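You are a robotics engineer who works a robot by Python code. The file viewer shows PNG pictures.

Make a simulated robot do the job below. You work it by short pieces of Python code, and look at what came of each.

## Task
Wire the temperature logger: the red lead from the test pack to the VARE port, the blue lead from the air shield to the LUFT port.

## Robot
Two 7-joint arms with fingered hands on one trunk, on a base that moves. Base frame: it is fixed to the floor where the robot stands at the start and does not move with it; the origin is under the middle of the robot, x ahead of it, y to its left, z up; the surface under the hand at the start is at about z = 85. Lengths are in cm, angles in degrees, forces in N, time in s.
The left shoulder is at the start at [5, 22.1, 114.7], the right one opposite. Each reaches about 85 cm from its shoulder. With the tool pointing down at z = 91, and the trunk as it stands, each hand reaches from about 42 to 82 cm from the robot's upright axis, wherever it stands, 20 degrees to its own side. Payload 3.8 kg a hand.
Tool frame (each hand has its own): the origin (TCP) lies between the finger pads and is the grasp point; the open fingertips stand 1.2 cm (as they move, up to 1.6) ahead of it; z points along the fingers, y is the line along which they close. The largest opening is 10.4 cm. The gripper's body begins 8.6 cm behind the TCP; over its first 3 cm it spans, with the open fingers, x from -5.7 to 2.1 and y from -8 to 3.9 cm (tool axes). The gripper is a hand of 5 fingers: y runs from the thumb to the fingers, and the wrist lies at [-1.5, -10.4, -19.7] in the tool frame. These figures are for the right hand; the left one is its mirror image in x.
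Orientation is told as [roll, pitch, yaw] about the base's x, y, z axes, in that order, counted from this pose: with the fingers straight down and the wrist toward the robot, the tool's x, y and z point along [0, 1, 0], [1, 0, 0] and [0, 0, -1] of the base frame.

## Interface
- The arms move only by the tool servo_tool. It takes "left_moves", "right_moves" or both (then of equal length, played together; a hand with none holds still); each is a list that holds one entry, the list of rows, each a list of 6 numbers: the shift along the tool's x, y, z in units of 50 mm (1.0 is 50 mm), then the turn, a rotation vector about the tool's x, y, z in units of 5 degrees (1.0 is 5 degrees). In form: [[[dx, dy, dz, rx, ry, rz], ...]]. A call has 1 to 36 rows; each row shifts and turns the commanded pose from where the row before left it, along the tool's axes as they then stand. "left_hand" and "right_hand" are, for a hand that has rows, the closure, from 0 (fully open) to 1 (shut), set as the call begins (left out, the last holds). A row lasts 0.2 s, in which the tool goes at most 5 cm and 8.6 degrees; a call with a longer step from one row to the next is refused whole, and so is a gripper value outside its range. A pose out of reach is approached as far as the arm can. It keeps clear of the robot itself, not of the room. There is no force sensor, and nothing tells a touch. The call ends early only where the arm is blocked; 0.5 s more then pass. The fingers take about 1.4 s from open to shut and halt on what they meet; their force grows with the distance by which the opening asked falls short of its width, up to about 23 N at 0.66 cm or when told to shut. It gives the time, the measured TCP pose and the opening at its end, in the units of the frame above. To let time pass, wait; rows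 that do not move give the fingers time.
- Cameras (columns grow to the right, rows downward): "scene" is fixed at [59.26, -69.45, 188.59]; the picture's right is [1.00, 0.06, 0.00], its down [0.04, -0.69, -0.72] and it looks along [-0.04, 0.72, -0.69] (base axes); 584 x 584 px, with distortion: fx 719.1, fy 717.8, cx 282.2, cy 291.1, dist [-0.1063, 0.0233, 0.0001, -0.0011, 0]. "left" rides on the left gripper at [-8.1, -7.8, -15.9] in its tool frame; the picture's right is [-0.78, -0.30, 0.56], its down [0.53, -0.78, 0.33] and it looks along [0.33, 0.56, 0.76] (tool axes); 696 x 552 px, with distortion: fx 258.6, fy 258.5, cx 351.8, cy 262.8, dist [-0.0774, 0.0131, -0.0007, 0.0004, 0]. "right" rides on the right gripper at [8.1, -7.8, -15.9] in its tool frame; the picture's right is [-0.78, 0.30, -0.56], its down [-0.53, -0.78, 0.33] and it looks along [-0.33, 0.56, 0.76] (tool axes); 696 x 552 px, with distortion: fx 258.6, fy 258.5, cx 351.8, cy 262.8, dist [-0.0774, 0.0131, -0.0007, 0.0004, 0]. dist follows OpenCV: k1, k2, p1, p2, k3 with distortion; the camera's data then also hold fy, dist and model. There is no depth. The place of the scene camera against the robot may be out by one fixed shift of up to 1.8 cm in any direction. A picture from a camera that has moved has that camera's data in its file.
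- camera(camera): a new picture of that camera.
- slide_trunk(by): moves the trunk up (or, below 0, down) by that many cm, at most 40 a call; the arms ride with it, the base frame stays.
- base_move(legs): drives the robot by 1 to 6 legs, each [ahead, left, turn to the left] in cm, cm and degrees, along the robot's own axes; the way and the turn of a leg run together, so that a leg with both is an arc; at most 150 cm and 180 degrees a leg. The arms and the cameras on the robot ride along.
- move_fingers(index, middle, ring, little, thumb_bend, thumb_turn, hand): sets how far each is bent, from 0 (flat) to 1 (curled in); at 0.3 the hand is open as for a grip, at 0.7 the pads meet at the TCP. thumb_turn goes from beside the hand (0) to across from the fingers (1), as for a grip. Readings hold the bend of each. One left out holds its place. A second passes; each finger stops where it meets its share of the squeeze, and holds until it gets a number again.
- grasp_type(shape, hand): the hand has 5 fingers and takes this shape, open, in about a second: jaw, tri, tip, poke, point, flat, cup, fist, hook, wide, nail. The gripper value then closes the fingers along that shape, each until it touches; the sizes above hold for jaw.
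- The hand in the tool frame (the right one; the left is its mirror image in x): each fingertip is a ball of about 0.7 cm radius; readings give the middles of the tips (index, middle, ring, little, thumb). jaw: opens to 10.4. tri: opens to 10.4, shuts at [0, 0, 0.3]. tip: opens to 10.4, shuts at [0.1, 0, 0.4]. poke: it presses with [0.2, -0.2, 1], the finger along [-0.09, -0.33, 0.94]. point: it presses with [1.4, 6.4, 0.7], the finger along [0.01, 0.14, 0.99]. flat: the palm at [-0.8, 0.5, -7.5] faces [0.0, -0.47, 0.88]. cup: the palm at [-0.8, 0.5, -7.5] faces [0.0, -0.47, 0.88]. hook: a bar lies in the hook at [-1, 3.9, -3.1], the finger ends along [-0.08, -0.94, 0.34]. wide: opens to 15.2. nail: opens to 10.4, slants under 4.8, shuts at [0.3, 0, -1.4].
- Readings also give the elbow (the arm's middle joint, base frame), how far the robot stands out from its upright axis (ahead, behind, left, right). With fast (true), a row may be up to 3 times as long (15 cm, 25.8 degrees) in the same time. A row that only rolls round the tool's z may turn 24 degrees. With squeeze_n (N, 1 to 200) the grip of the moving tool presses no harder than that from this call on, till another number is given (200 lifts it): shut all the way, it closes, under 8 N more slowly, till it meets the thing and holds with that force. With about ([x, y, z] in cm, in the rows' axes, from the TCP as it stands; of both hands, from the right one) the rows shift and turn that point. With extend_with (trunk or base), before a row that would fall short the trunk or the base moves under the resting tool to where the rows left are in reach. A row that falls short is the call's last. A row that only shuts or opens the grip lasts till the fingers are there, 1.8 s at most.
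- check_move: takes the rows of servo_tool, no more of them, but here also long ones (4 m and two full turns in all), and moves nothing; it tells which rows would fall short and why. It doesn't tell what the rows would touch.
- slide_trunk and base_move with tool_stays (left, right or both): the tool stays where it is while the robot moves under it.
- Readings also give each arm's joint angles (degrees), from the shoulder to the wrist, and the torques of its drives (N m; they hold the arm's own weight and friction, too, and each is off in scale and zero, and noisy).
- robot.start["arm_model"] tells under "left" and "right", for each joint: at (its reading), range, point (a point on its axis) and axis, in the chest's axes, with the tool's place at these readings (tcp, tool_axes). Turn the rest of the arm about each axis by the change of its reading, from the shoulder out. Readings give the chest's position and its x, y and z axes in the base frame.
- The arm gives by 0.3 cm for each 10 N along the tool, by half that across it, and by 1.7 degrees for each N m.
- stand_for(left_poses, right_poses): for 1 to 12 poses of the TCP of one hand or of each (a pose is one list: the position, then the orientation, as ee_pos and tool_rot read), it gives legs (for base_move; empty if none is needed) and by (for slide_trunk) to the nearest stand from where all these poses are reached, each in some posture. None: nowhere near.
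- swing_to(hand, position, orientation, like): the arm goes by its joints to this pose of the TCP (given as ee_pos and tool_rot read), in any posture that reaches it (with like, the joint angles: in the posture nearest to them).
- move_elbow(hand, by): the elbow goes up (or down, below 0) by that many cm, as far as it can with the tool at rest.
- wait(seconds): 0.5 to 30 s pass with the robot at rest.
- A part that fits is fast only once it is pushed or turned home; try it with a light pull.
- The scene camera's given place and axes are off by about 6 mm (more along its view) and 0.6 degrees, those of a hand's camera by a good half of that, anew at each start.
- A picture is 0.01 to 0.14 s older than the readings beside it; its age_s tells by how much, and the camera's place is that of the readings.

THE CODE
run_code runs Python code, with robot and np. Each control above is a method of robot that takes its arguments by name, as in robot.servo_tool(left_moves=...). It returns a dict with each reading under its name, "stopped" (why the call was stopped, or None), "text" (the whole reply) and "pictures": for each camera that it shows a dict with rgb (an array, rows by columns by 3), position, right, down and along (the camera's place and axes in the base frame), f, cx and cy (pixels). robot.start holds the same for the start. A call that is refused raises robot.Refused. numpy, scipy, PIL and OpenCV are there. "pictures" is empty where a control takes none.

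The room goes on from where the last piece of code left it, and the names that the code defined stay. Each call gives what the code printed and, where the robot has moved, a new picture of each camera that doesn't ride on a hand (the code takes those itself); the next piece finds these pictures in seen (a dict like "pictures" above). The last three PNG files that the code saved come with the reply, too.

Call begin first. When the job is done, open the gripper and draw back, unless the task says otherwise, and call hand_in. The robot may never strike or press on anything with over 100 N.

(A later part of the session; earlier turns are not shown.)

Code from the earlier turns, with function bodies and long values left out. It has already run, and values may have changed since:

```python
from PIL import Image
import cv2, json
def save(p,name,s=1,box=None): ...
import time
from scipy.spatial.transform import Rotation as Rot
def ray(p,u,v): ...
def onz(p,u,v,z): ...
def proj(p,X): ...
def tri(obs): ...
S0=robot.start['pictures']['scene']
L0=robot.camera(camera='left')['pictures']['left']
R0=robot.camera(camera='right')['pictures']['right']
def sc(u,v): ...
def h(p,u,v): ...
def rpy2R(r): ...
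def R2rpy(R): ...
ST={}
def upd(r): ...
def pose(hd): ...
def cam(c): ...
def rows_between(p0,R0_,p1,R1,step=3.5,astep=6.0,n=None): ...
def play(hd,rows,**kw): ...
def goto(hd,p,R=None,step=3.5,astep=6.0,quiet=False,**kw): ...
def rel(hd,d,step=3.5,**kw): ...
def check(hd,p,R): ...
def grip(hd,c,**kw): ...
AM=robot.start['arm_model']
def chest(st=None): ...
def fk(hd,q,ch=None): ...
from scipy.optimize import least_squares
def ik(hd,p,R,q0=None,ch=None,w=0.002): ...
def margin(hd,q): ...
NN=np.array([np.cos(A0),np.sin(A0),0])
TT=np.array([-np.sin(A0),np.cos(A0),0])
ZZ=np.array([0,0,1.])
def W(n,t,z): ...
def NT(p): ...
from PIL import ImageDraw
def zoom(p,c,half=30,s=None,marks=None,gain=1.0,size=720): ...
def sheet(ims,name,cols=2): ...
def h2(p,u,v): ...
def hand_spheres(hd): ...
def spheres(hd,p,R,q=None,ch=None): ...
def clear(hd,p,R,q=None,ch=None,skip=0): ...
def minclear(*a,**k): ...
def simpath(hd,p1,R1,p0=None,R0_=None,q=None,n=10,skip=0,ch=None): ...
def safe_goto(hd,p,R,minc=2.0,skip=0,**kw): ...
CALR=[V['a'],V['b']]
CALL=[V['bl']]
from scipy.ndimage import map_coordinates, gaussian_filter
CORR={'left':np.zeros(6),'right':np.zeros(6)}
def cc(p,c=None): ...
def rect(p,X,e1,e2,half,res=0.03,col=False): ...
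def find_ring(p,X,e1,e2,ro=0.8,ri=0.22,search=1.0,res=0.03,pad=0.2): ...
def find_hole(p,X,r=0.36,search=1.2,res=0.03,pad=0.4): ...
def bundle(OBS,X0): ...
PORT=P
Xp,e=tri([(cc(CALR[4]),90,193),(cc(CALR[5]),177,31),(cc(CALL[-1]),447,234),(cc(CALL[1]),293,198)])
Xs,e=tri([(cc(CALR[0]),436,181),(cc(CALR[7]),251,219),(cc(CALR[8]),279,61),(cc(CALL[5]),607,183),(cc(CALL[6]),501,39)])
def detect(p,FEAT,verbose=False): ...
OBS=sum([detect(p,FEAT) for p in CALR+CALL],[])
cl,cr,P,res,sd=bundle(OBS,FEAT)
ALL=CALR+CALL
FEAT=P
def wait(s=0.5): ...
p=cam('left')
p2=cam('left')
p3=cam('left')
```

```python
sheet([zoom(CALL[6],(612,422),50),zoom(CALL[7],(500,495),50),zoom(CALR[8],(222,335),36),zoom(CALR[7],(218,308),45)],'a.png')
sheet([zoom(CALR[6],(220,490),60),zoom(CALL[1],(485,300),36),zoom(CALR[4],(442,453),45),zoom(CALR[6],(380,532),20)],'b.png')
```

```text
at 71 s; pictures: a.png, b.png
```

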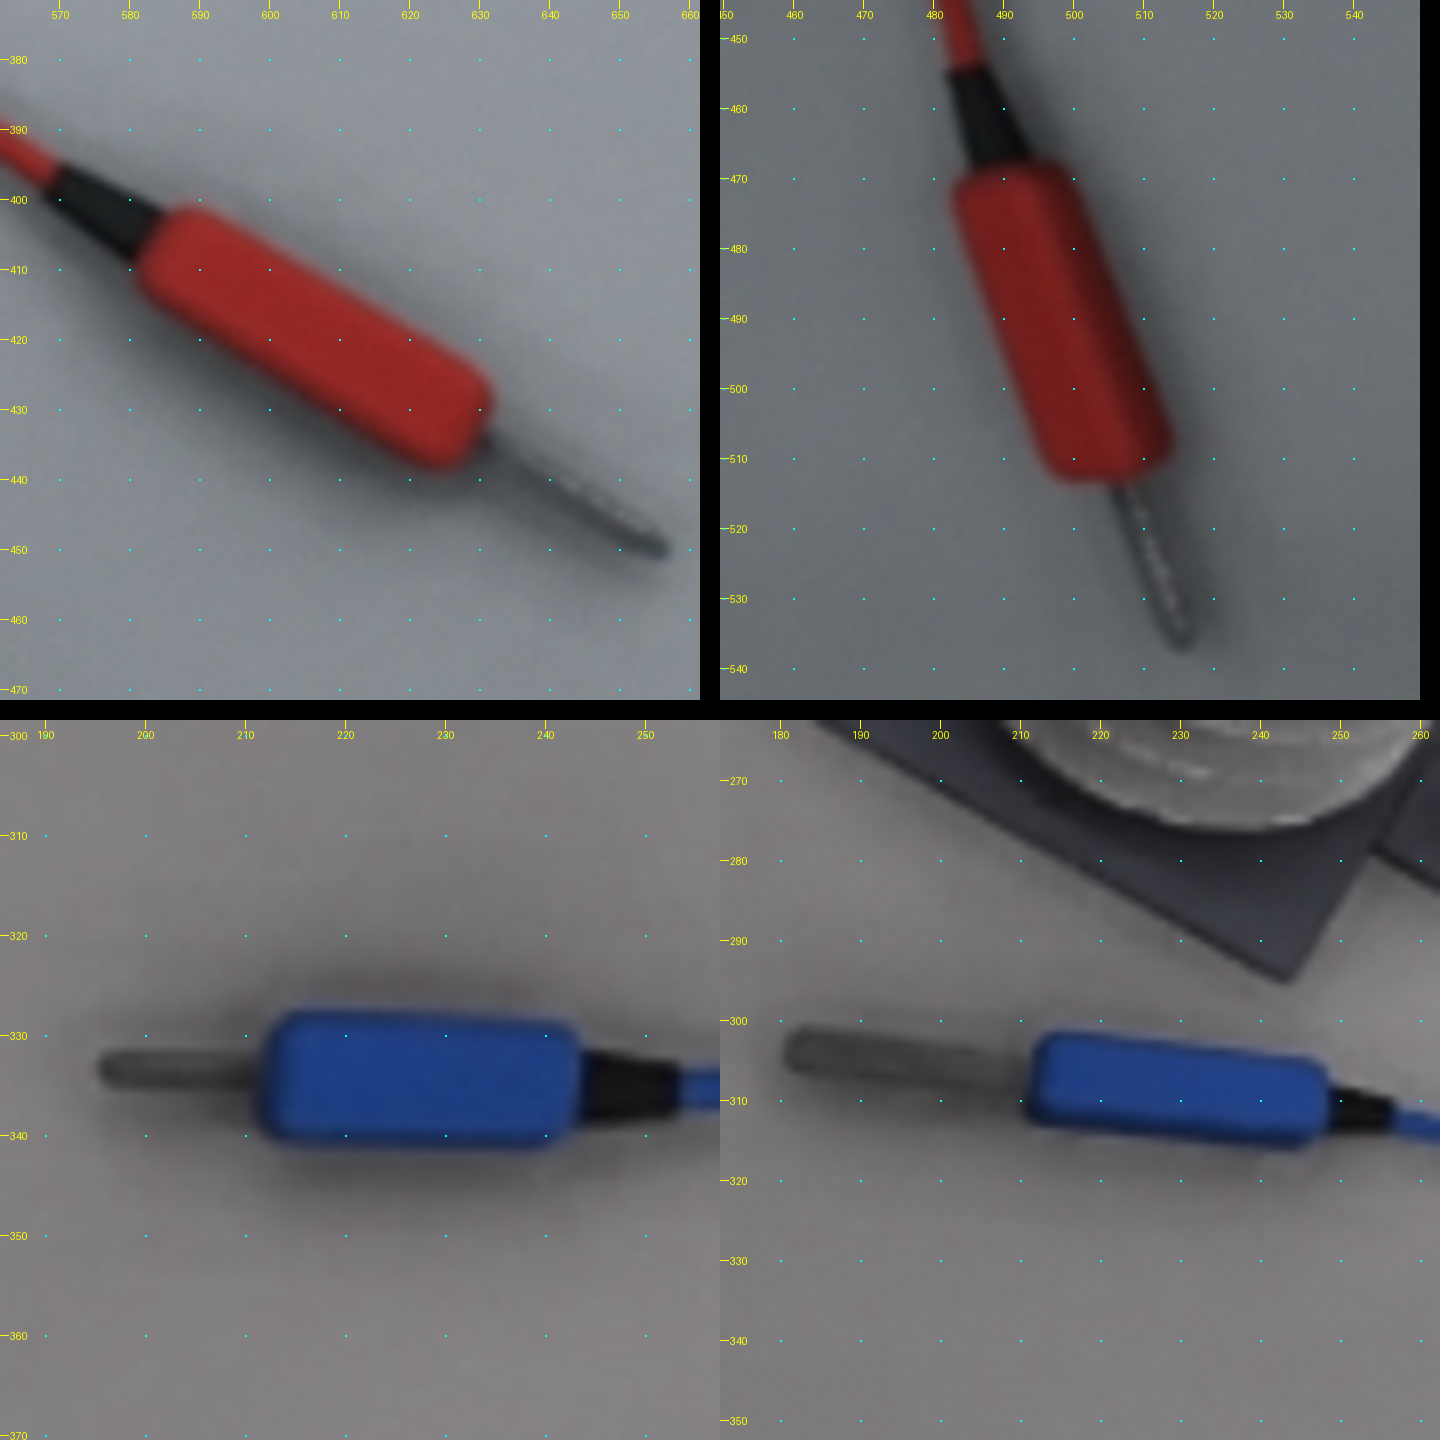

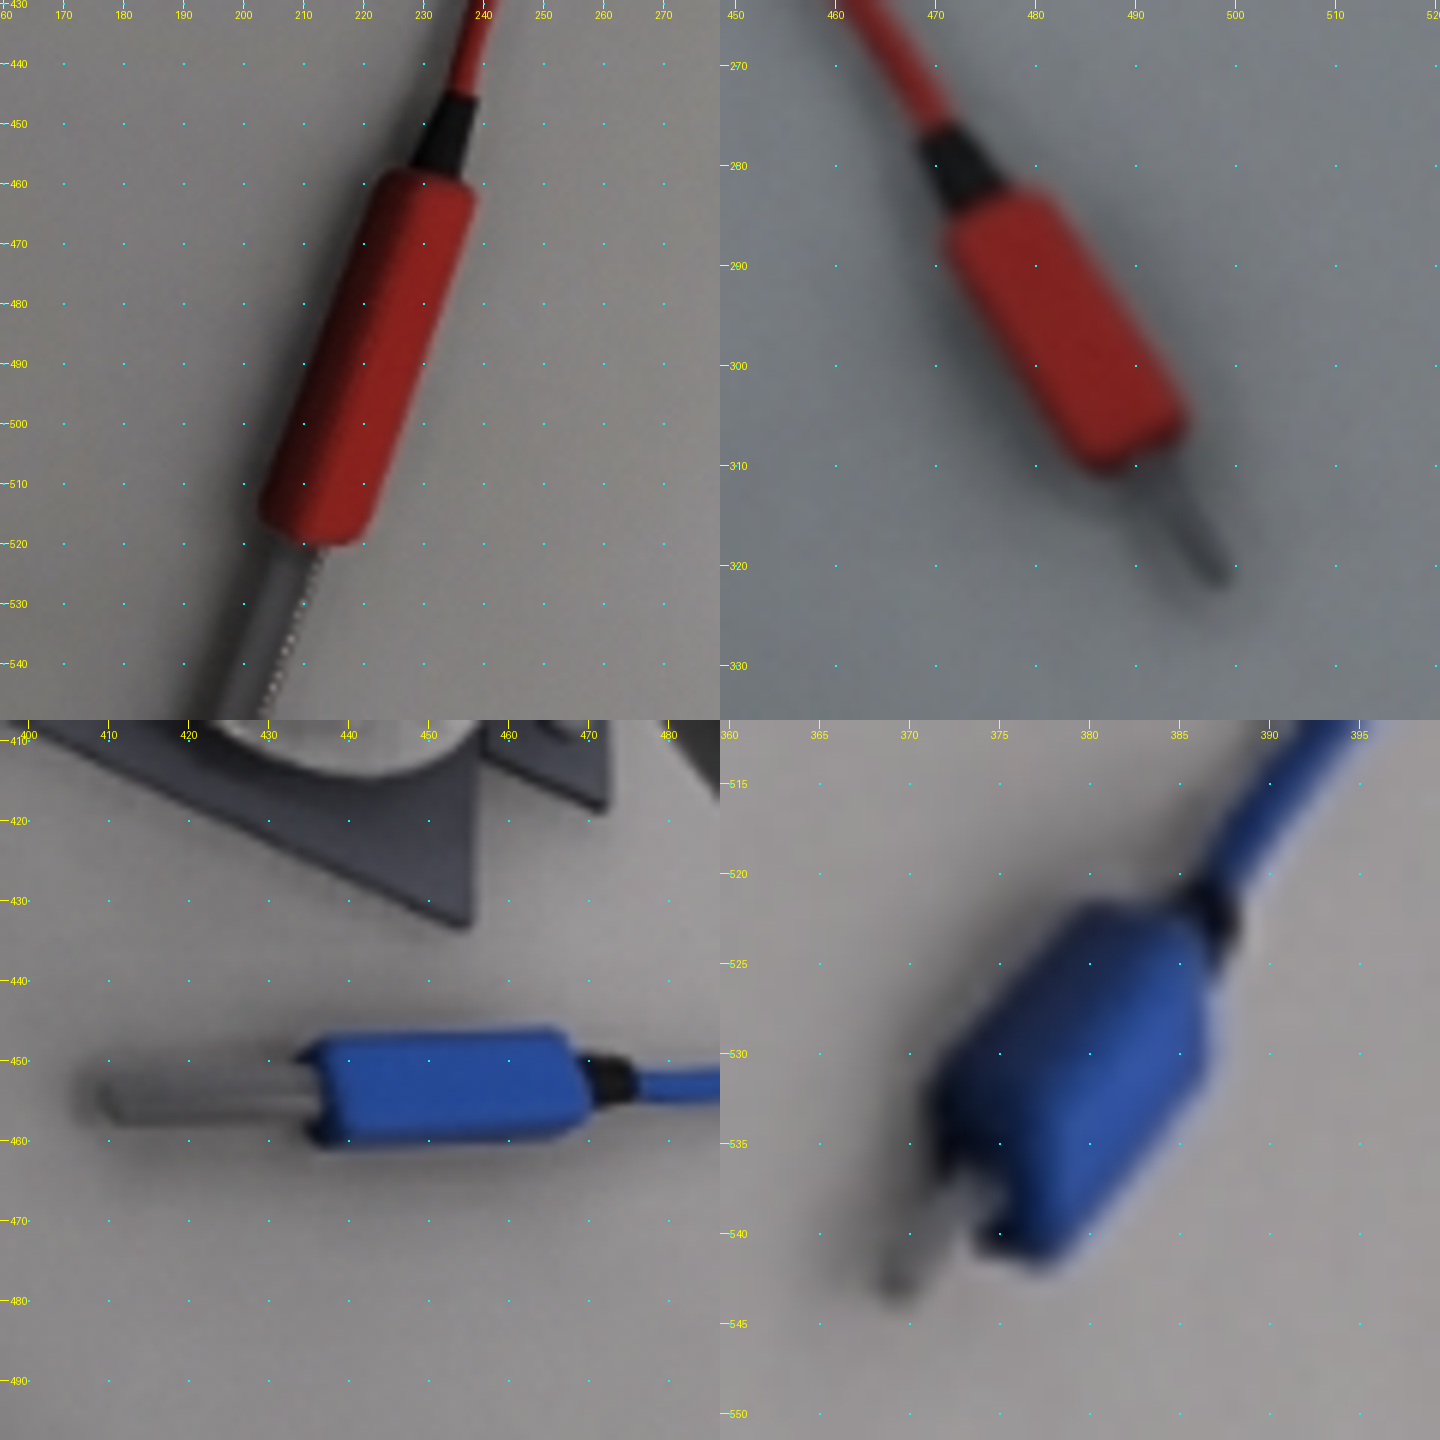

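```python
def T_(obs): 
    X,e=tri([(cc(p),u,v) for p,u,v in obs]);return X,e
PL={}
for k,tipo,jo in [
 ('rj',[(CALL[6],657,450.5),(CALL[7],516,537),(CALL[1],498.8,322)],[(CALL[6],569,397.3),(CALL[7],484.6,454.3),(CALL[1],470,277)]),
 ('bj',[(CALR[8],195.5,333.3),(CALR[6],369,543.3),(CALR[0],411.8,410)],[(CALR[8],253.4,335.4),(CALR[6],387.5,521.3),(CALR[0],439.5,404.5)]),
 ('bp',[(CALR[7],180.7,303.6),(CALR[4],409,455)],[(CALR[7],256.8,312),(CALR[4],476,452.8)]),
 ('rp',[(CALR[0],222.3,326.5),(L0|{'name':'left'},564.5,243.2),(R0|{'name':'right'},157.2,289.2)],[(CALR[0],264.5,259),(CALR[6],236.7,445.4)])]:
    t,e=T_(tipo);j,e2=T_(jo);d=t-j
    print(k,NT(t),e,NT(j),e2,np.linalg.norm(d),np.degrees(np.arctan2(d[1],d[0])))
    PL[k]=(t,j)
def along(p,u,v,t,a):
    o,d=ray(cc(p),u,v);s=np.linalg.lstsq(np.stack([a,-d],1),o-t,rcond=None)[0];return s[0],s[1]
t,j=PL['bj'];a=(j-t)/np.linalg.norm(j-t)
print([along(CALR[8],u,334.3,t,a) for u in(212,243.6)])
t,j=PL['bp'];a=(j-t)/np.linalg.norm(j-t)
print([along(CALR[7],u,v,t,a) for u,v in((211.7,307),(248.5,311))])
```

```text
rj [50.88 34.42 85.35] [0.14, 0.03, 0.11] [56.01 34.39 85.44] [0.14, 0.04, 0.1] 5.134934516454641 -167.02206807411633
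bj [ 49.81 -14.2   85.39] [0.02, 0.1, 0.12] [ 51.94 -18.95  85.49] [0.04, 0.12, 0.1] 5.20245040393053 127.48639636149788
bp [70.87 -2.98 85.96] [0.02, 0.02] [ 73.89 -10.16  86.28] [0.01, 0.01] 7.794955406774151 126.1030692293706
rp [49.33 10.46 85.21] [0.19, 0.07, 0.13] [57.07 10.34 85.59] [0.08, 0.08] 7.751000147768878 -167.55020249789123
[(np.float64(1.3939546132739238), np.float64(27.348577165128646)), (np.float64(4.218463874160705), np.float64(27.719502076092066))]
[(np.float64(2.9431243847988724), np.float64(31.09200854671252)), (np.float64(6.8398437774589125), np.float64(31.76242797416853))]
at 71 s; pictures: none, as the robot has not moved
```

```python
def unit(v): v=np.array(v,float);return v/np.linalg.norm(v)
def G(hd,a,b,th):
    a=unit(a);b=unit(b-(b@a)*a);s=1 if hd=='right' else -1;c,sn=np.cos(np.radians(th)),np.sin(np.radians(th))
    x=s*(c*a-sn*b);z=sn*a+c*b;return np.stack([x,np.cross(z,x),z],1)
def AZ(d): return np.cos(np.radians(d))*NN+np.sin(np.radians(d))*TT
def chest_at(n,t,hdg,dz=0):
    Rz=Rot.from_euler('z',13.3+hdg,degrees=True).as_matrix()
    return W(n,t,0)+Rz@np.array([1.3,0,115.24+dz]),Rz@Rot.from_euler('y',8.1,degrees=True).as_matrix()
rng=np.random.default_rng(0)
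def iks(hd,p,R,ch=None,n=8):
    rg=np.array(AM[hd]['range'],float);out=[]
    for i in range(n):
        q0=np.array([rng.uniform(40,130),rng.uniform(10,80),rng.uniform(-110,-20),rng.uniform(60,110),rng.uniform(-140,140),rng.choice([-60,60]),rng.uniform(-140,140)])
        q,e=ik(hd,p,R,q0,ch,w=0.001)
        if e<0.1: out.append(q)
    return out
print(NT([ST['robot x, y, heading'][0],ST['robot x, y, heading'][1],0]))
t0=time.time()
for hd in('right','left'):
    for nm,p,R in [('rp',W(54.5,10.4,85.8),G(hd,AZ(180),-ZZ,30)),('rj',W(54,34.4,85.8),G(hd,AZ(180),-ZZ,30)),('VARE',W(85,16.3,89.8),G(hd,AZ(0),-ZZ,30))]:
        print(hd,nm,R2rpy(R),check(hd,p+5*ZZ,R)[:300])
        for q in iks(hd,p,R,n=5): print('   ',q.round(0),margin(hd,q).min().round(0),minclear(hd,p,R,q,skip=9))
print(time.time()-t0)
```

```text
[ 2.78 14.69  0.  ]
right rp [ 30.    0.  103.3] right hand would fall short: row 5, 6, 7, 8, 9, 10, 11, 12, 13, 14, 15, 16 (row 5: joint 7 at its end (1 is at the shoulder); short by 0.9 cm and 3.0 degrees; another posture of the arm reaches the last pose; with extend_with the robot looks for a place from which the rows are in reach)
right finger
    [ 105.    9. -141.   46.    0.   78.  106.] 6.0 ('table', (3.8, 10))
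    [  65.    6.  -31.   46. -105.  106.  128.] 9.0 ('table', (3.8, 10))
    [  68.   11.  -44.   46.   88. -101.  -52.] 14.0 ('table', (3.8, 10))
    [  64.    5.  -29.   46.   73. -107.  -53.] 8.0 ('table', (3.8, 10))
right rj [ 30.    0.  103.3] right hand would fall short: row 9, 10, 11, 12, 13, 14, 15, 16, 17 (row 9: joint 7 at its end (1 is at the shoulder); short by 0.8 cm and 2.0 degrees; the last pose is in reach with the trunk moved by -15.0 cm; with extend_with the robot looks for a place from which the rows are in reach)
right fing
right VARE [ 30.    0.  -76.7] right hand would fall short: row 13, 14, 15, 16 (row 13: the arm is stretched; short by 1.1 cm and 2.0 degrees; no clear posture reaches the last pose from here; it does with the base 20.0 cm ahead and 0.0 to the left; with extend_with the robot looks for a place from which the rows are in reach)
ri
left rp [-30.    0.  -76.7] every row is in reach
left fingertips at the last pose, as now bent (base frame): [[50.8, 20.9, 90.6], [53.6, 23.7, 94.6], [55.2, 24.5, 94.5], [56.5, 24.9, 94.4], [50.0, 24.4, 90.7]]
    [ 78.   0. -64.  33. 104. -90. -52.] 23.0 ('table', (3.8, 10))
    [ 74.  -2. -49.  33. -91.  95. 128.] 20.0 ('table', (3.8, 10))
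    [  94.    0. -116.   33.  -23.   80.  119.] 23.0 ('table', (3.8, 10))
    [  93.    0. -115.   33.  -24.   80.  119.] 23.0 ('table', (3.8, 10))
left rj [-30.    0.  -76.7] every row is in reach
left fingertips at the last pose, as now bent (base frame): [[44.8, 44.2, 90.5], [47.6, 46.9, 94.5], [49.2, 47.7, 94.4], [50.5, 48.1, 94.3], [44.0, 47.6, 90.6]]
    [  69.   28.  -48.   49.   98. -107.  -61.] 8.0 ('table', (3.8, 10))
    [  95.   32. -111.   48.  -33.   90.  107.] 25.0 ('table', (3.8, 10))
    [  70.   28.  -51.   49.  100. -106.  -62.] 9.0 ('table', (3.8, 10))
    [  65.   23.  -35.   49.   86. -112.  -61.] 3.0 ('table', (3.8, 10))
left VARE [-30.    0.  103.3] left hand would fall short: row 12, 13, 14, 15, 16 (row 12: the arm is stretched; short by 1.2 cm and 4.0 degrees; no clear posture reaches the last pose from here; it does with the base 20.0 cm ahead and 0.0 to the left; with extend_with the robot looks for a place from which the rows are in reach)
4.801439046859741
at 71 s; pictures: scene
```

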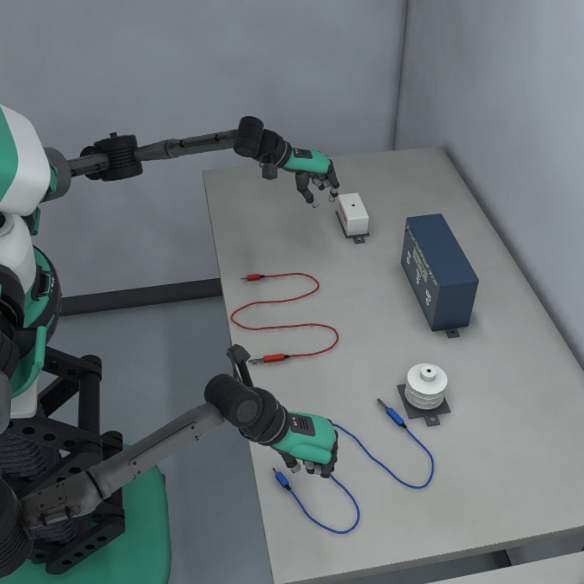

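```python
S1=seen['scene']
def ont(p,u,v,t):
    o,d=ray(p,u,v);return NT(o+d*(t-o@TT)/(d@TT))
for nm,uv in [('knee far',(95,365)),('low far',(118,435)),('low near',(118,530)),('knee near',(80,460)),('chest',(58,290))]:
    print(nm,[ont(S1,*uv,t) for t in(4.7,14.7,24.7)])
print('base front',[NT(onz(S1,171,540,z)) for z in(20,30,40)])
R0c=cc(R0|{'name':'right'});L0c=cc(L0|{'name':'left'})
print('leg foot',NT(onz(*h(R0c,380,527),0)),NT(onz(*h(R0c,413,535),0)),NT(onz(*h(L0c,918,378),0)),NT(onz(*h(L0c,655,603),0)))
print(tri([h(R0c,380,527),h(L0c,918,378)]))
print('R0 link',tri([h(R0c,345,775),(S0,88,437)]),tri([h(R0c,318,712),(S0,75,510)]))
pl=cam('left');pr=cam('right')
save(pr,'a.png',1.5)
print(ST['stands out'])
```

```text
knee far [array([23.65,  4.7 , 93.25]), array([21.55, 14.7 , 82.15]), array([19.44, 24.7 , 71.06])]
low far [array([24.26,  4.7 , 72.08]), array([22.23, 14.7 , 58.52]), array([20.2 , 24.7 , 44.96])]
low near [array([18.25,  4.7 , 35.45]), array([15.52, 14.7 , 17.63]), array([12.8, 24.7, -0.2])]
knee near [array([15.52,  4.7 , 65.41]), array([12.48, 14.7 , 51.08]), array([ 9.43, 24.7 , 36.74])]
chest [array([ 21.18,   4.7 , 111.76]), array([ 18.79,  14.7 , 102.81]), array([16.4 , 24.7 , 93.87])]
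base front [array([29.09,  8.41, 20.  ]), array([29.84,  3.1 , 30.  ]), array([30.59, -2.22, 40.  ])]
leg foot [ 51.57 -28.32   0.  ] [ 51.12 -40.05   0.  ] [ 52.93 -28.75   0.  ] [51.45 73.82  0.  ]
(array([ 57.  , -15.08,   2.28]), [0.67, 0.67])
R0 link (array([22.69, -4.37, 92.62]), [1.44, 1.44]) (array([19.02, -5.73, 70.48]), [1.3, 1.3])
[70.6, 34.4, 49.8, 57.5]
at 71 s; pictures: a.png
```

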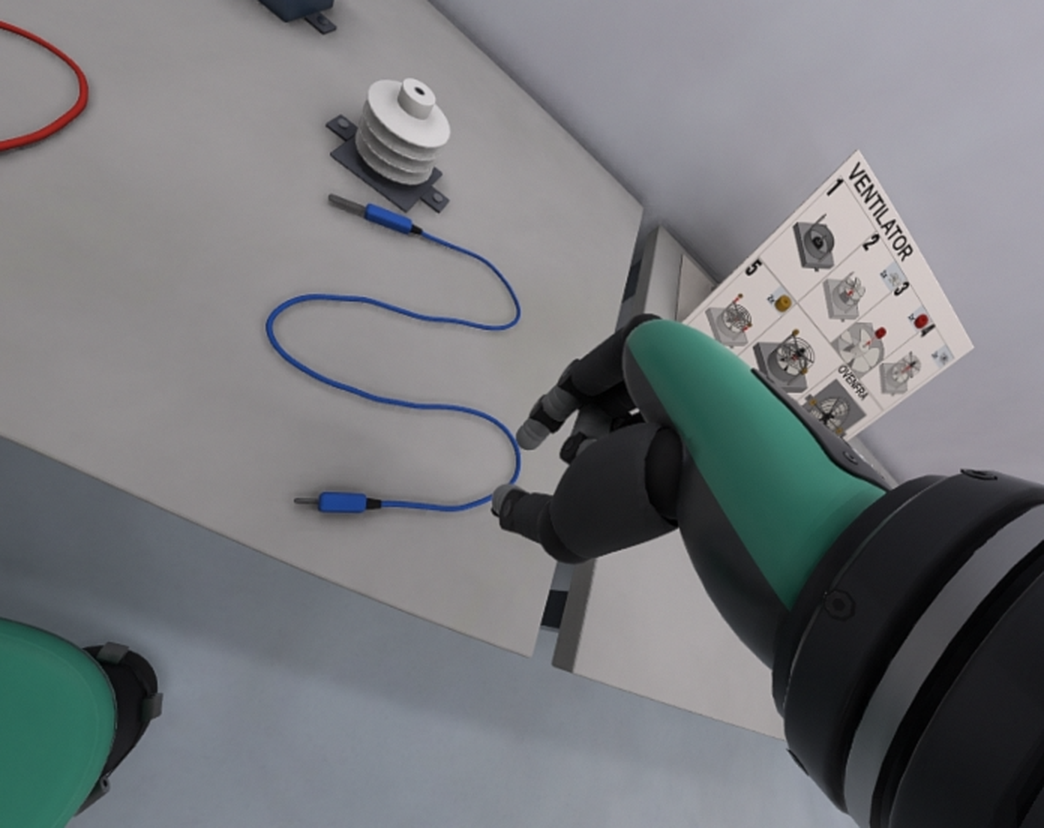

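```python
ZT=84.9
OBST={'table':([46,-33,70],[114,79,ZT]),'table2':([44,-150,70],[114,-35,86]),'logger':([86.2,12.3,ZT],[94.5,33.2,97.5]),'pack':([76.5,44,ZT],[82.5,55,90.7]),'shield':([75.8,-8.2,ZT],[83.4,-0.4,93]),'wall':([114,-200,0],[200,200,250])}
CAMT={}
for hd,pp in (('right',CALR),('left',CALL)):
    ps=[];Ms=[]
    for p in pp:
        q=cc(p);st=p['st'];R=rpy2R(st[hd+'_tool_rot']);ps.append(R.T@(q['position']-np.array(st[hd+'_ee_pos'])));Ms.append(R.T@np.stack([q['right'],q['down'],q['along']],1))
    CAMT[hd]=(np.median(ps,0),Rot.from_matrix(np.array(Ms)).mean().as_matrix());print(hd,CAMT[hd][0],np.std(ps,0))
def vcam(hd,p,R,base=None):
    c,M=CAMT[hd];M=R@M
    q=dict(base) if base else {'f':258.6,'fy':258.5,'cx':351.8,'cy':262.8,'dist':np.array([-0.0774,0.0131,-0.0007,0.0004,0])}
    q.update(position=p+R@c,right=M[:,0],down=M[:,1],along=M[:,2],name='v');return q
def other(hd): return 'left' if hd=='right' else 'right'
def sph_now(hd): return spheres(hd,*pose(hd),ST[hd+'_joint angles'])
def sdist(A,B): return float((np.linalg.norm(A[0][:,None]-B[0][None],axis=2)-A[1][:,None]-B[1][None]).min())
def viewer(hd,X,vdir,dist=(14,24),cone=20,oth=None,N=4000,ch=None,q0=None,minc=3.0,mino=4.0,top=25,seed=1):
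    rg=np.random.default_rng(seed);c,M=CAMT[hd];vdir=unit(vdir);oth=oth or [sph_now(other(hd))]
    q0=np.array(q0 if q0 is not None else ST[hd+'_joint angles'],float);Rn=fk(hd,q0,ch)[1];cand=[]
    for i in range(N):
        d=unit(vdir+np.tan(np.radians(cone))*rg.uniform(-1,1,3)*0.8);D=rg.uniform(*dist)
        u,v=rg.uniform(70,600),rg.uniform(60,480)
        if not(u<300 or v<170): continue
        if hd=='left': u=703-u
        r=M@unit([(u-351.8)/250,(v-262.8)/250,1])
        R=(Rot.from_rotvec(d*rg.uniform(-np.pi,np.pi))*Rot.align_vectors([d],[r])[0]).as_matrix()
        p=X-D*d-R@c
        if minclear(hd,p,R)[1][0]<minc: continue
        S=spheres(hd,p,R)
        if min(sdist(S,o) for o in oth)<mino: continue
        ang=np.degrees(Rot.from_matrix(Rn.T@R).magnitude())
        cand.append((D+0.12*np.degrees(np.arccos(min(1,d@vdir)))+0.06*ang,p,R,D,d,(round(u),round(v)),ang))
    cand.sort(key=lambda x:x[0]);out=[]
    for s,p,R,D,d,uv,ang in cand[:top]:
        q,e=ik(hd,p,R,q0,ch)
        if e>0.15 or margin(hd,q).min()<8: continue
        S=spheres(hd,p,R,q,ch);mc=minclear(hd,p,R,q,ch);so=min(sdist(S,o) for o in oth)
        if mc[1][0]<minc or so<mino: continue
        out.append(dict(p=p,R=R,q=q));print(len(out)-1,'D %.1f'%D,'dir',NT(d),uv,'turn %.0f'%ang,NT(p),q.round(0),mc,'oth %.1f'%so)
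        if len(out)>=5: break
    return out
t,j=PL['rp'];a=unit((t-j)*[1,1,0])
Rg=G('left',a,-ZZ,30);pg=t-a*5.2;pg[2]=85.9
print(NT(pg))
safe_goto('left',W(60,30,104),G('left',AZ(230),-ZZ,20))
safe_goto('left',pg+10*ZZ,Rg)
p=cam('left');save(p,'a.png',1.5)
```

```text
right [  7.96  -7.49 -15.24] [0.08 0.12 0.06]
left [ -8.04  -7.76 -15.68] [0.1  0.09 0.08]
[54.53 10.38 85.9 ]
left at [ 51.41  43.06 104.01] [-20.1, -0.3, -27.1] err [-0.08  0.06  0.01] 0.5 q [72.4, 39.9, -37.7, 84.3, 87.0, -85.4, -0.2] w 1.88
left at [50.7  22.8  95.95] [-29.9, 0.0, -77.2] err [0.02 0.15 0.05] 0.4 q [81.0, 0.8, -49.8, 41.6, 95.3, -100.2, -40.8] w 1.88
at 75 s; pictures: scene, a.png
```

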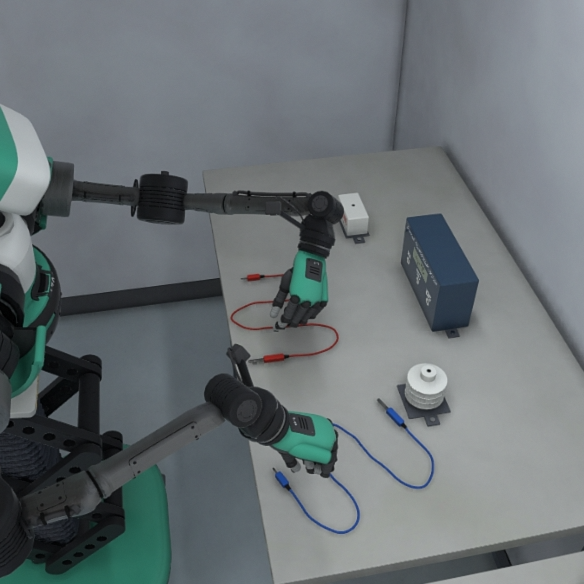

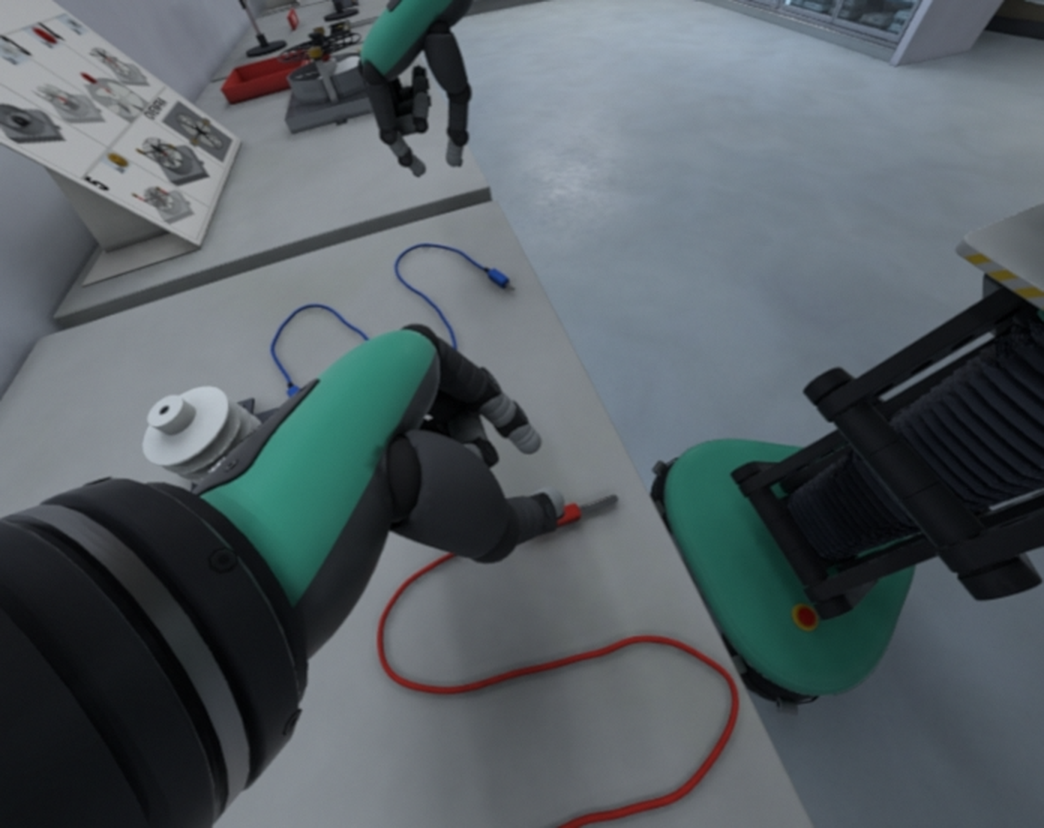

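```python
qg,_=ik('left',pg,Rg)
vs=viewer('right',pg,W(0.25,1,-0.35),oth=[sph_now('left'),spheres('left',pg,Rg,qg)],N=6000)
for v in vs: print(simpath('right',v['p'],v['R'])[1:],check('right',v['p'],v['R'])[:150])
```

```text
0 D 14.7 dir [ 0.29  0.88 -0.36] (179, 80) turn 139 [40.89 13.65 92.24] [  75.   62. -101.  112.  -12.   41. -106.] ('table', (3.2, 9)) oth 7.7
1 D 14.2 dir [ 0.11  0.88 -0.46] (84, 176) turn 135 [40.4  11.69 90.99] [  96.   56. -113.  107.  -28.   58.  -67.] ('table', (4.3, 9)) oth 6.0
2 D 15.1 dir [ 0.37  0.83 -0.41] (79, 160) turn 128 [39.25 13.1  87.36] [  92.   61. -116.  118.  -40.   34.  -73.] ('table', (4.5, 11)) oth 8.0
3 D 14.6 dir [ 0.32  0.8  -0.5 ] (99, 123) turn 130 [39.61 13.98 89.46] [  93.   60. -114.  117.  -36.   37.  -71.] ('table', (4.5, 9)) oth 7.1
4 D 14.8 dir [ 0.19  0.93 -0.31] (107, 419) turn 156 [41.73 12.26 88.  ] [ 104.   47. -120.  103.  -29.   61.  -27.] ('table', (3.2, 14)) oth 6.2
(0.0, ('table', (1.9, 9))) every row is in reach
right fingertips at the last pose, as now bent (base frame): [[36.1, 23.6, 90.5], [37.0, 18.2, 90.2], [35.7, 16.8, 90.5], [34.9,
(0.0, ('table', (2.9, 4))) every row is in reach
right fingertips at the last pose, as now bent (base frame): [[35.7, 20.7, 89.2], [37.8, 16.0, 91.0], [37.0, 14.7, 92.2], [36.4,
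(0.0, ('table', (0.9, 4))) every row is in reach
right fingertips at the last pose, as now bent (base frame): [[34.7, 22.1, 85.4], [35.7, 16.9, 87.2], [34.4, 15.7, 88.0], [33.5,
(0.0, ('table', (1.9, 4))) every row is in reach
right fingertips at the last pose, as now bent (base frame): [[34.8, 23.0, 87.5], [35.9, 17.9, 89.3], [34.7, 16.7, 90.0], [33.9,
(0.0, ('table', (3.2, 14))) every row is in reach
right fingertips at the last pose, as now bent (base frame): [[36.3, 21.2, 86.7], [38.4, 17.3, 90.0], [37.9, 17.0, 91.8], [37.5,
at 75 s; pictures: scene
```

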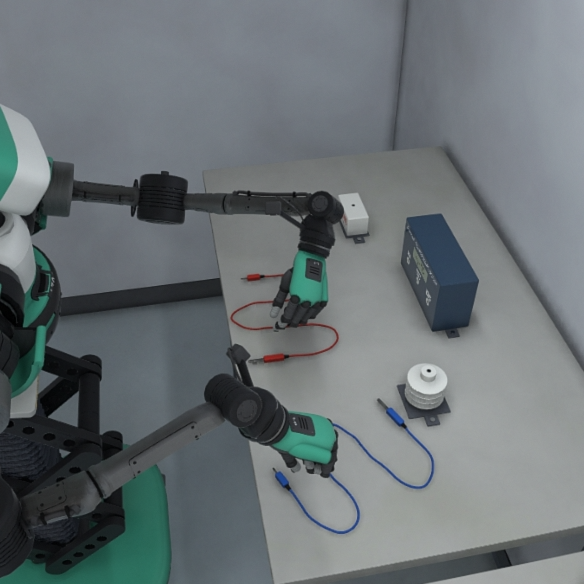

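```python
def simpath(hd,p1,R1,p0=None,R0_=None,q=None,n=12,skip=0,ch=None,oth=None):
    if p0 is None: p0,R0_=pose(hd)
    q=np.array(q if q is not None else ST[hd+'_joint angles'],float)
    rv=Rot.from_matrix(R0_.T@R1).as_rotvec();worst=('',(99,0));me=0;oth=oth or sph_now(other(hd))
    for f in np.linspace(0,1,n+1)[1:]:
        p=p0+(p1-p0)*f;R=R0_@Rot.from_rotvec(rv*f).as_matrix()
        q,e=ik(hd,p,R,q,ch);me=max(me,e);c=minclear(hd,p,R,q,ch,skip=skip)
        if c[1][0]<worst[1][0]: worst=c
        so=round(sdist(spheres(hd,p,R,q,ch),oth),1)
        if so<worst[1][0]: worst=('otherarm',(so,0))
    return q,round(me,2),worst
def via(hd,p,R,up0=8,up1=8,**kw):
    p0,R0_=pose(hd)
    for pp,RR in ([(p0+up0*ZZ,R0_)] if up0 else [])+[(p+up1*ZZ,R)]+([(p,R)] if up1 else []):
        r=safe_goto(hd,pp,RR,quiet=True,**kw)
        if r is None or r['stopped']: return None
    print(hd,'at',NT(pose(hd)[0]),ST[hd+'_joint angles']);return r
v=vs[1]
via('right',v['p']+W(0,-2,1),v['R'])
wait()
pr=cam('right');pl=cam('left')
save(pr,'a.png',2)
```

```text
right at [37.16 18.55 99.69] [-97.1, 59.6, -165.2] err [ 0.08 -0.18 -0.3 ] 0.2 q [108.5, 62.7, -112.8, 112.3, -25.2, 65.1, -58.9] w 2.07
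right at [40.43  9.95 91.9 ] [101.1, 58.7, -117.1, 108.0, -26.3, 60.0, -68.7]
at 83 s; pictures: scene, a.png
```

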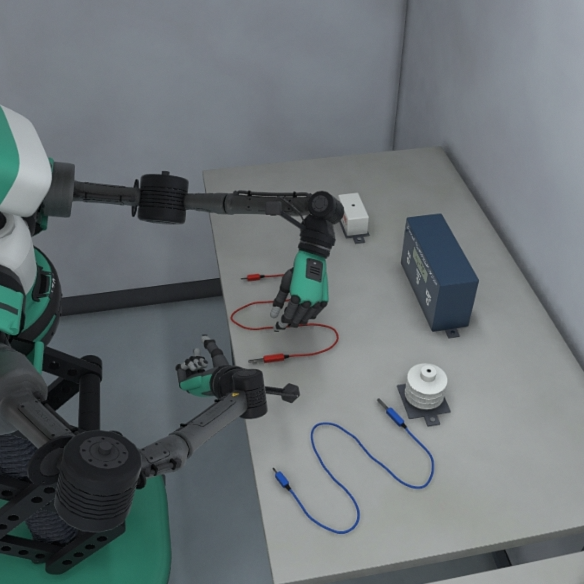

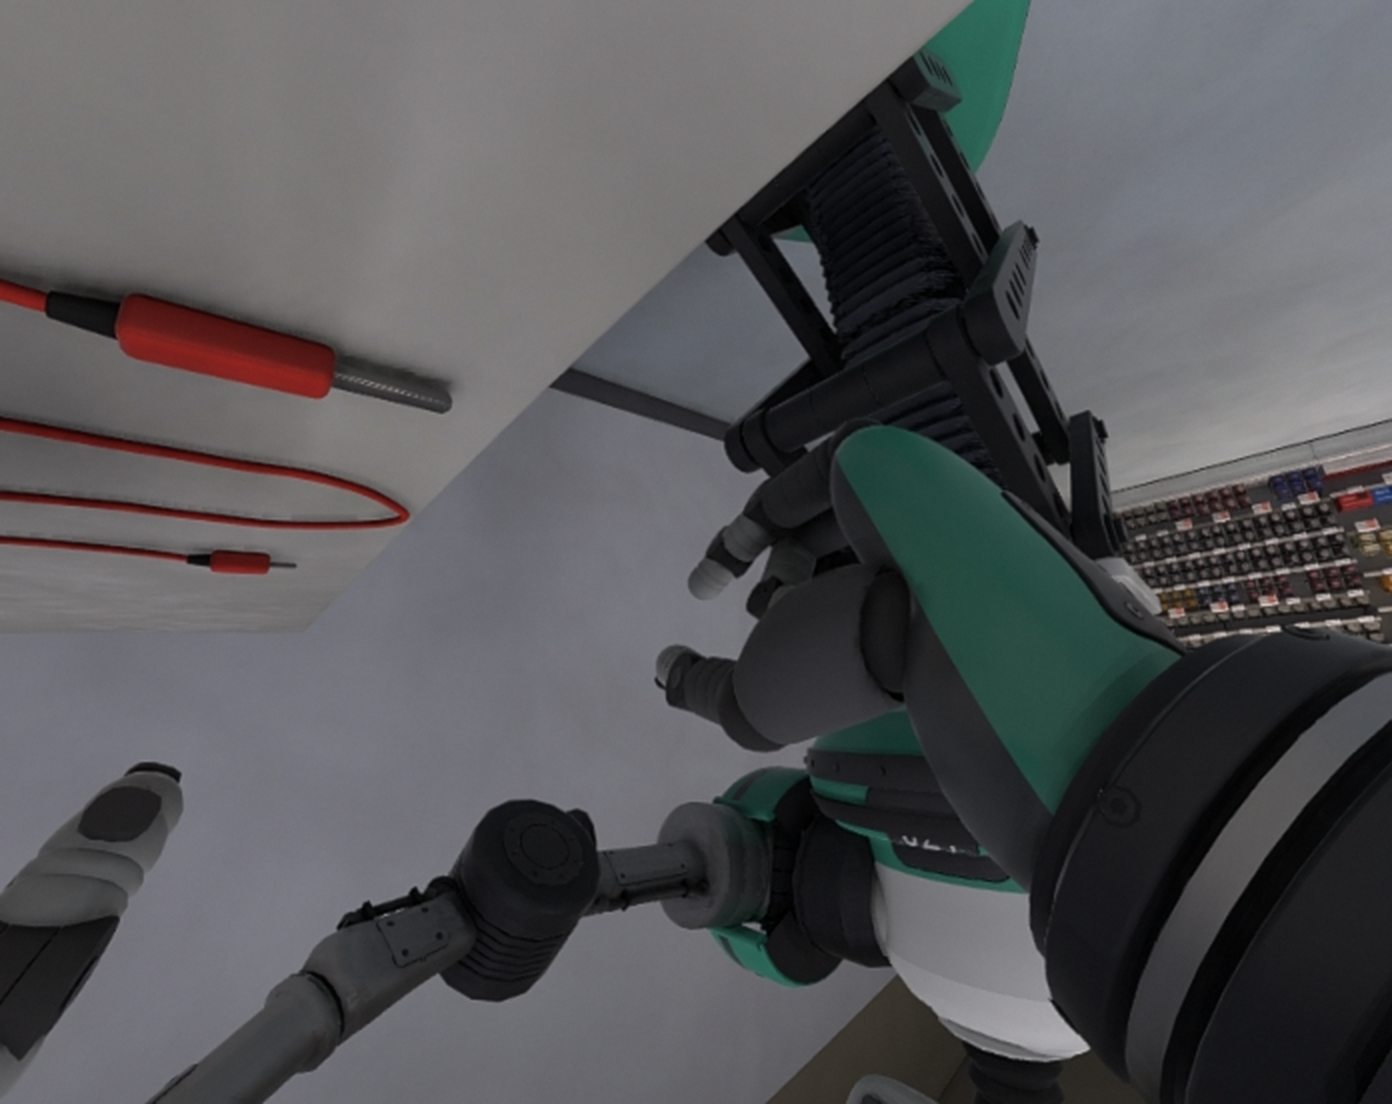

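```python
def look(p,X,half=4.0,size=700,up=None,gain=None):
    q=cc(p);o=np.array(q['position']);al=unit(X-o);D=np.linalg.norm(X-o)
    up=ZZ if up is None else up
    rt=unit(np.cross(al,up));dn=np.cross(al,rt);f=size/2/half*D;c=(size-1)/2
    uu,vv=np.meshgrid(np.arange(size),np.arange(size))
    d=((uu-c)/f)[...,None]*rt+((vv-c)/f)[...,None]*dn+al
    x=d@q['right']/(d@q['along']);y=d@q['down']/(d@q['along']);k1,k2,p1,p2,k3=q['dist'];r2=x*x+y*y;s=1+k1*r2+k2*r2*r2
    xd=x*s+2*p1*x*y+p2*(r2+2*x*x);yd=y*s+p1*(r2+2*y*y)+2*p2*x*y
    img=cv2.remap(p['rgb'],(xd*q['f']+q['cx']).astype(np.float32),(yd*q['fy']+q['cy']).astype(np.float32),cv2.INTER_CUBIC)
    g=gain or min(2.2,235/max(1,np.percentile(img,99)))
    img=np.clip(img*float(g),0,255).astype(np.uint8)
    return dict(rgb=img,position=o,right=rt,down=dn,along=al,f=f,fy=f,cx=c,cy=c,dist=np.zeros(5),name='v',D=D,src=p)
def show(v,marks=None,lines=None,grid=50):
    im=Image.fromarray(v['rgb']);d=ImageDraw.Draw(im);n=im.width
    for u in range(0,n,grid):
        d.line([(u,0),(u,6)],fill='yellow');d.line([(0,u),(6,u)],fill='yellow')
        if u and u%100==0: d.text((u-8,8),str(u),fill='yellow');d.text((8,u-5),str(u),fill='yellow')
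        for w in range(0,n,grid): d.rectangle([u,w,u+1,w+1],fill='cyan')
    if marks is not None:
        for m in np.atleast_2d(proj(v,np.array(marks))): d.line([(m[0]-6,m[1]),(m[0]+6,m[1])],fill='lime');d.line([(m[0],m[1]-6),(m[0],m[1]+6)],fill='lime')
    for L in (lines or []):
        d.line([tuple(x) for x in proj(v,np.array(L))],fill='lime')
    return im
def tips(hd):
    p,R=pose(hd);return p+np.array(ST[hd+'_fingertips'])@R.T
grip('left',0.72)
goto('left',pg+3*ZZ,Rg);wait()
pr=cam('right');pl=cam('left')
v1=look(pr,pg+1.5*ZZ,6);v2=look(pl,pg,6,up=NN)
mk=[*PL['rp'],tips('left')[0],tips('left')[4]]
sheet([show(v1,mk),show(v2,mk)],'a.png')
```

```text
left at [50.65 22.63 88.85] [-30.1, 0.2, -77.7] err [-0.03 -0.02 -0.05] 0.3 q [76.6, -0.5, -51.8, 36.9, 93.1, -96.4, -48.0] w 2.69
at 85 s; pictures: scene, a.png
```

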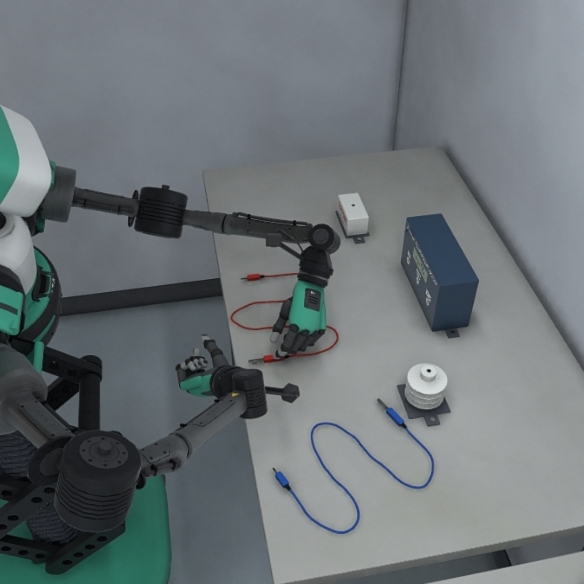

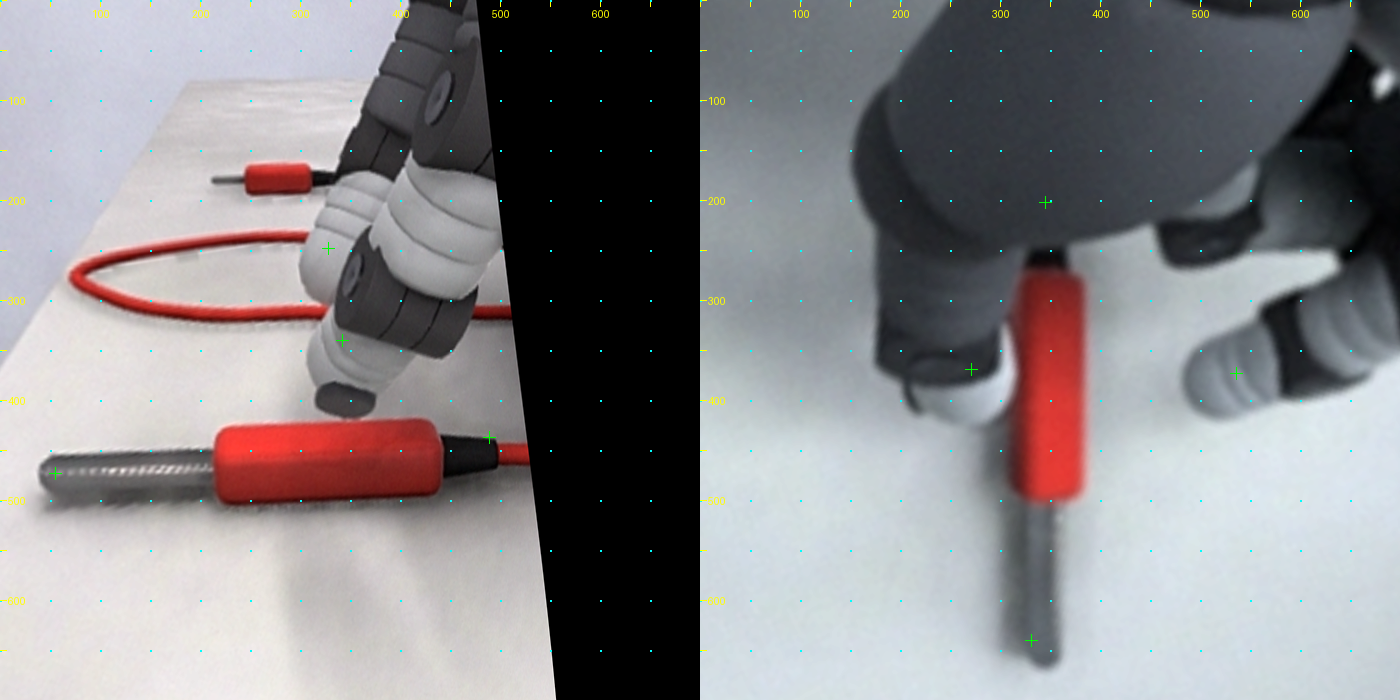

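```python
X,e=tri([(v1,38,472),(v2,345,667)]);print('tip',NT(X),e)
X2,e=tri([(v1,327,463),(v2,350,385)]);print('body',NT(X2),e)
X3,e=tri([(v1,497,455),(cc(CALR[0]),264.5,259),(cc(CALR[6]),236.7,445.4)]);print('junction',NT(X3),e)
def pan(hd,deg,axis=None,**kw):
    p,R=pose(hd);c=p+R@CAMT[hd][0];Q=Rot.from_rotvec(np.radians(deg)*(ZZ if axis is None else axis)).as_matrix()
    return safe_goto(hd,c+Q@(p-c),Q@R,quiet=True,**kw)
pan('right',-18);wait()
pr=cam('right')
v1=look(pr,pg+2.5*ZZ+2*NN,7,size=1000)
show(v1,[X,X2,X3,*tips('left')]).save('a.png')
```

```text
tip [48.99 10.29 85.39] [0.1, 0.1]
body [54.   10.15 85.34] [0.11, 0.11]
junction [57.15 10.24 85.34] [0.07, 0.13, 0.11]
at 87 s; pictures: scene, a.png
```

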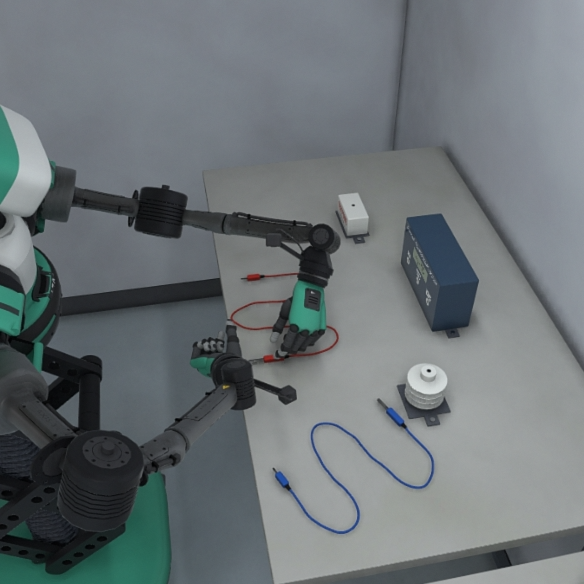

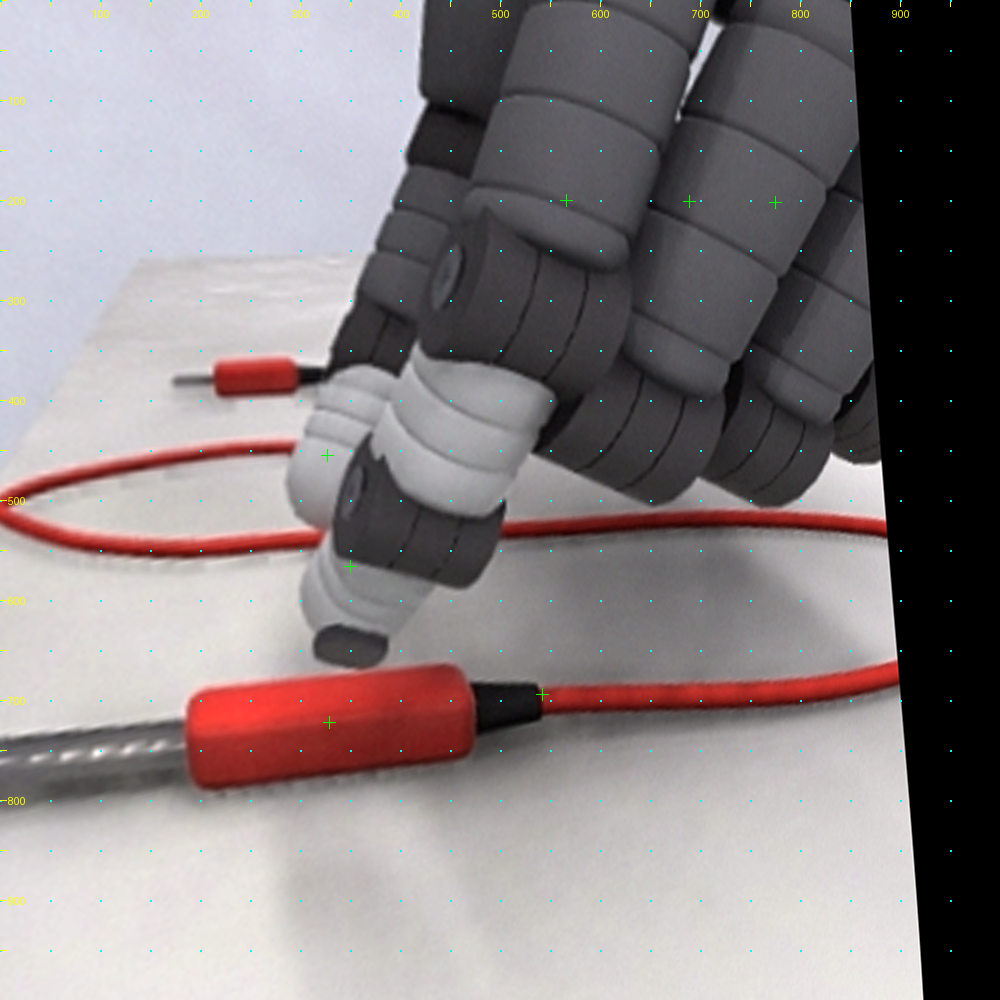

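```python
Rg=G('left',AZ(179.7),-ZZ,30);pg=W(54.45,10.22,85.9)
goto('left',pg+0.7*ZZ,Rg,step=1.0);wait()
ims=[]
for i in range(4):
    print(NT(pose('left')[0]),ST['left_tool_rot'],ST['left_fingertips'][0],ST['left_fingertips'][4],ST['left_joint torques'])
    pr=cam('right');ims.append(show(look(pr,pg,3,size=600),tips('left')[[0,4]]))
    if i<3: rel('left',-0.25*ZZ);wait()
sheet(ims,'a.png')
```

```text
left at [50.48 22.55 86.62] [-30.1, 0.1, -77.1] err [-0.16  0.08  0.02] 0.2 q [74.9, -1.0, -52.0, 35.6, 92.1, -94.7, -49.7] w 2.69
[54.32 10.31 86.64] [-30.1, 0.1, -77.2] [-0.03, 2.21, 0.41] [-0.01, -2.23, 0.31] [13.41, -0.72, 4.45, 4.14, 0.69, -0.03, -0.04]
[54.24 10.25 86.36] [-30.1, 0.1, -77.2] [-0.03, 2.21, 0.41] [-0.01, -2.23, 0.31] [13.69, -0.89, 4.26, 3.77, 0.73, -0.06, -0.06]
[54.36 10.26 86.2 ] [-30.0, 0.2, -77.1] [-0.03, 2.21, 0.41] [-0.01, -2.23, 0.31] [12.5, -1.28, 3.26, 3.49, 0.5, 0.07, -0.15]
[54.48 10.23 86.09] [-30.1, 0.0, -77.2] [-0.09, 1.25, 0.16] [-0.05, -1.33, 0.1] [12.48, -0.51, 3.28, 3.7, 0.45, 0.11, -0.12]
at 92 s; pictures: scene, a.png
```

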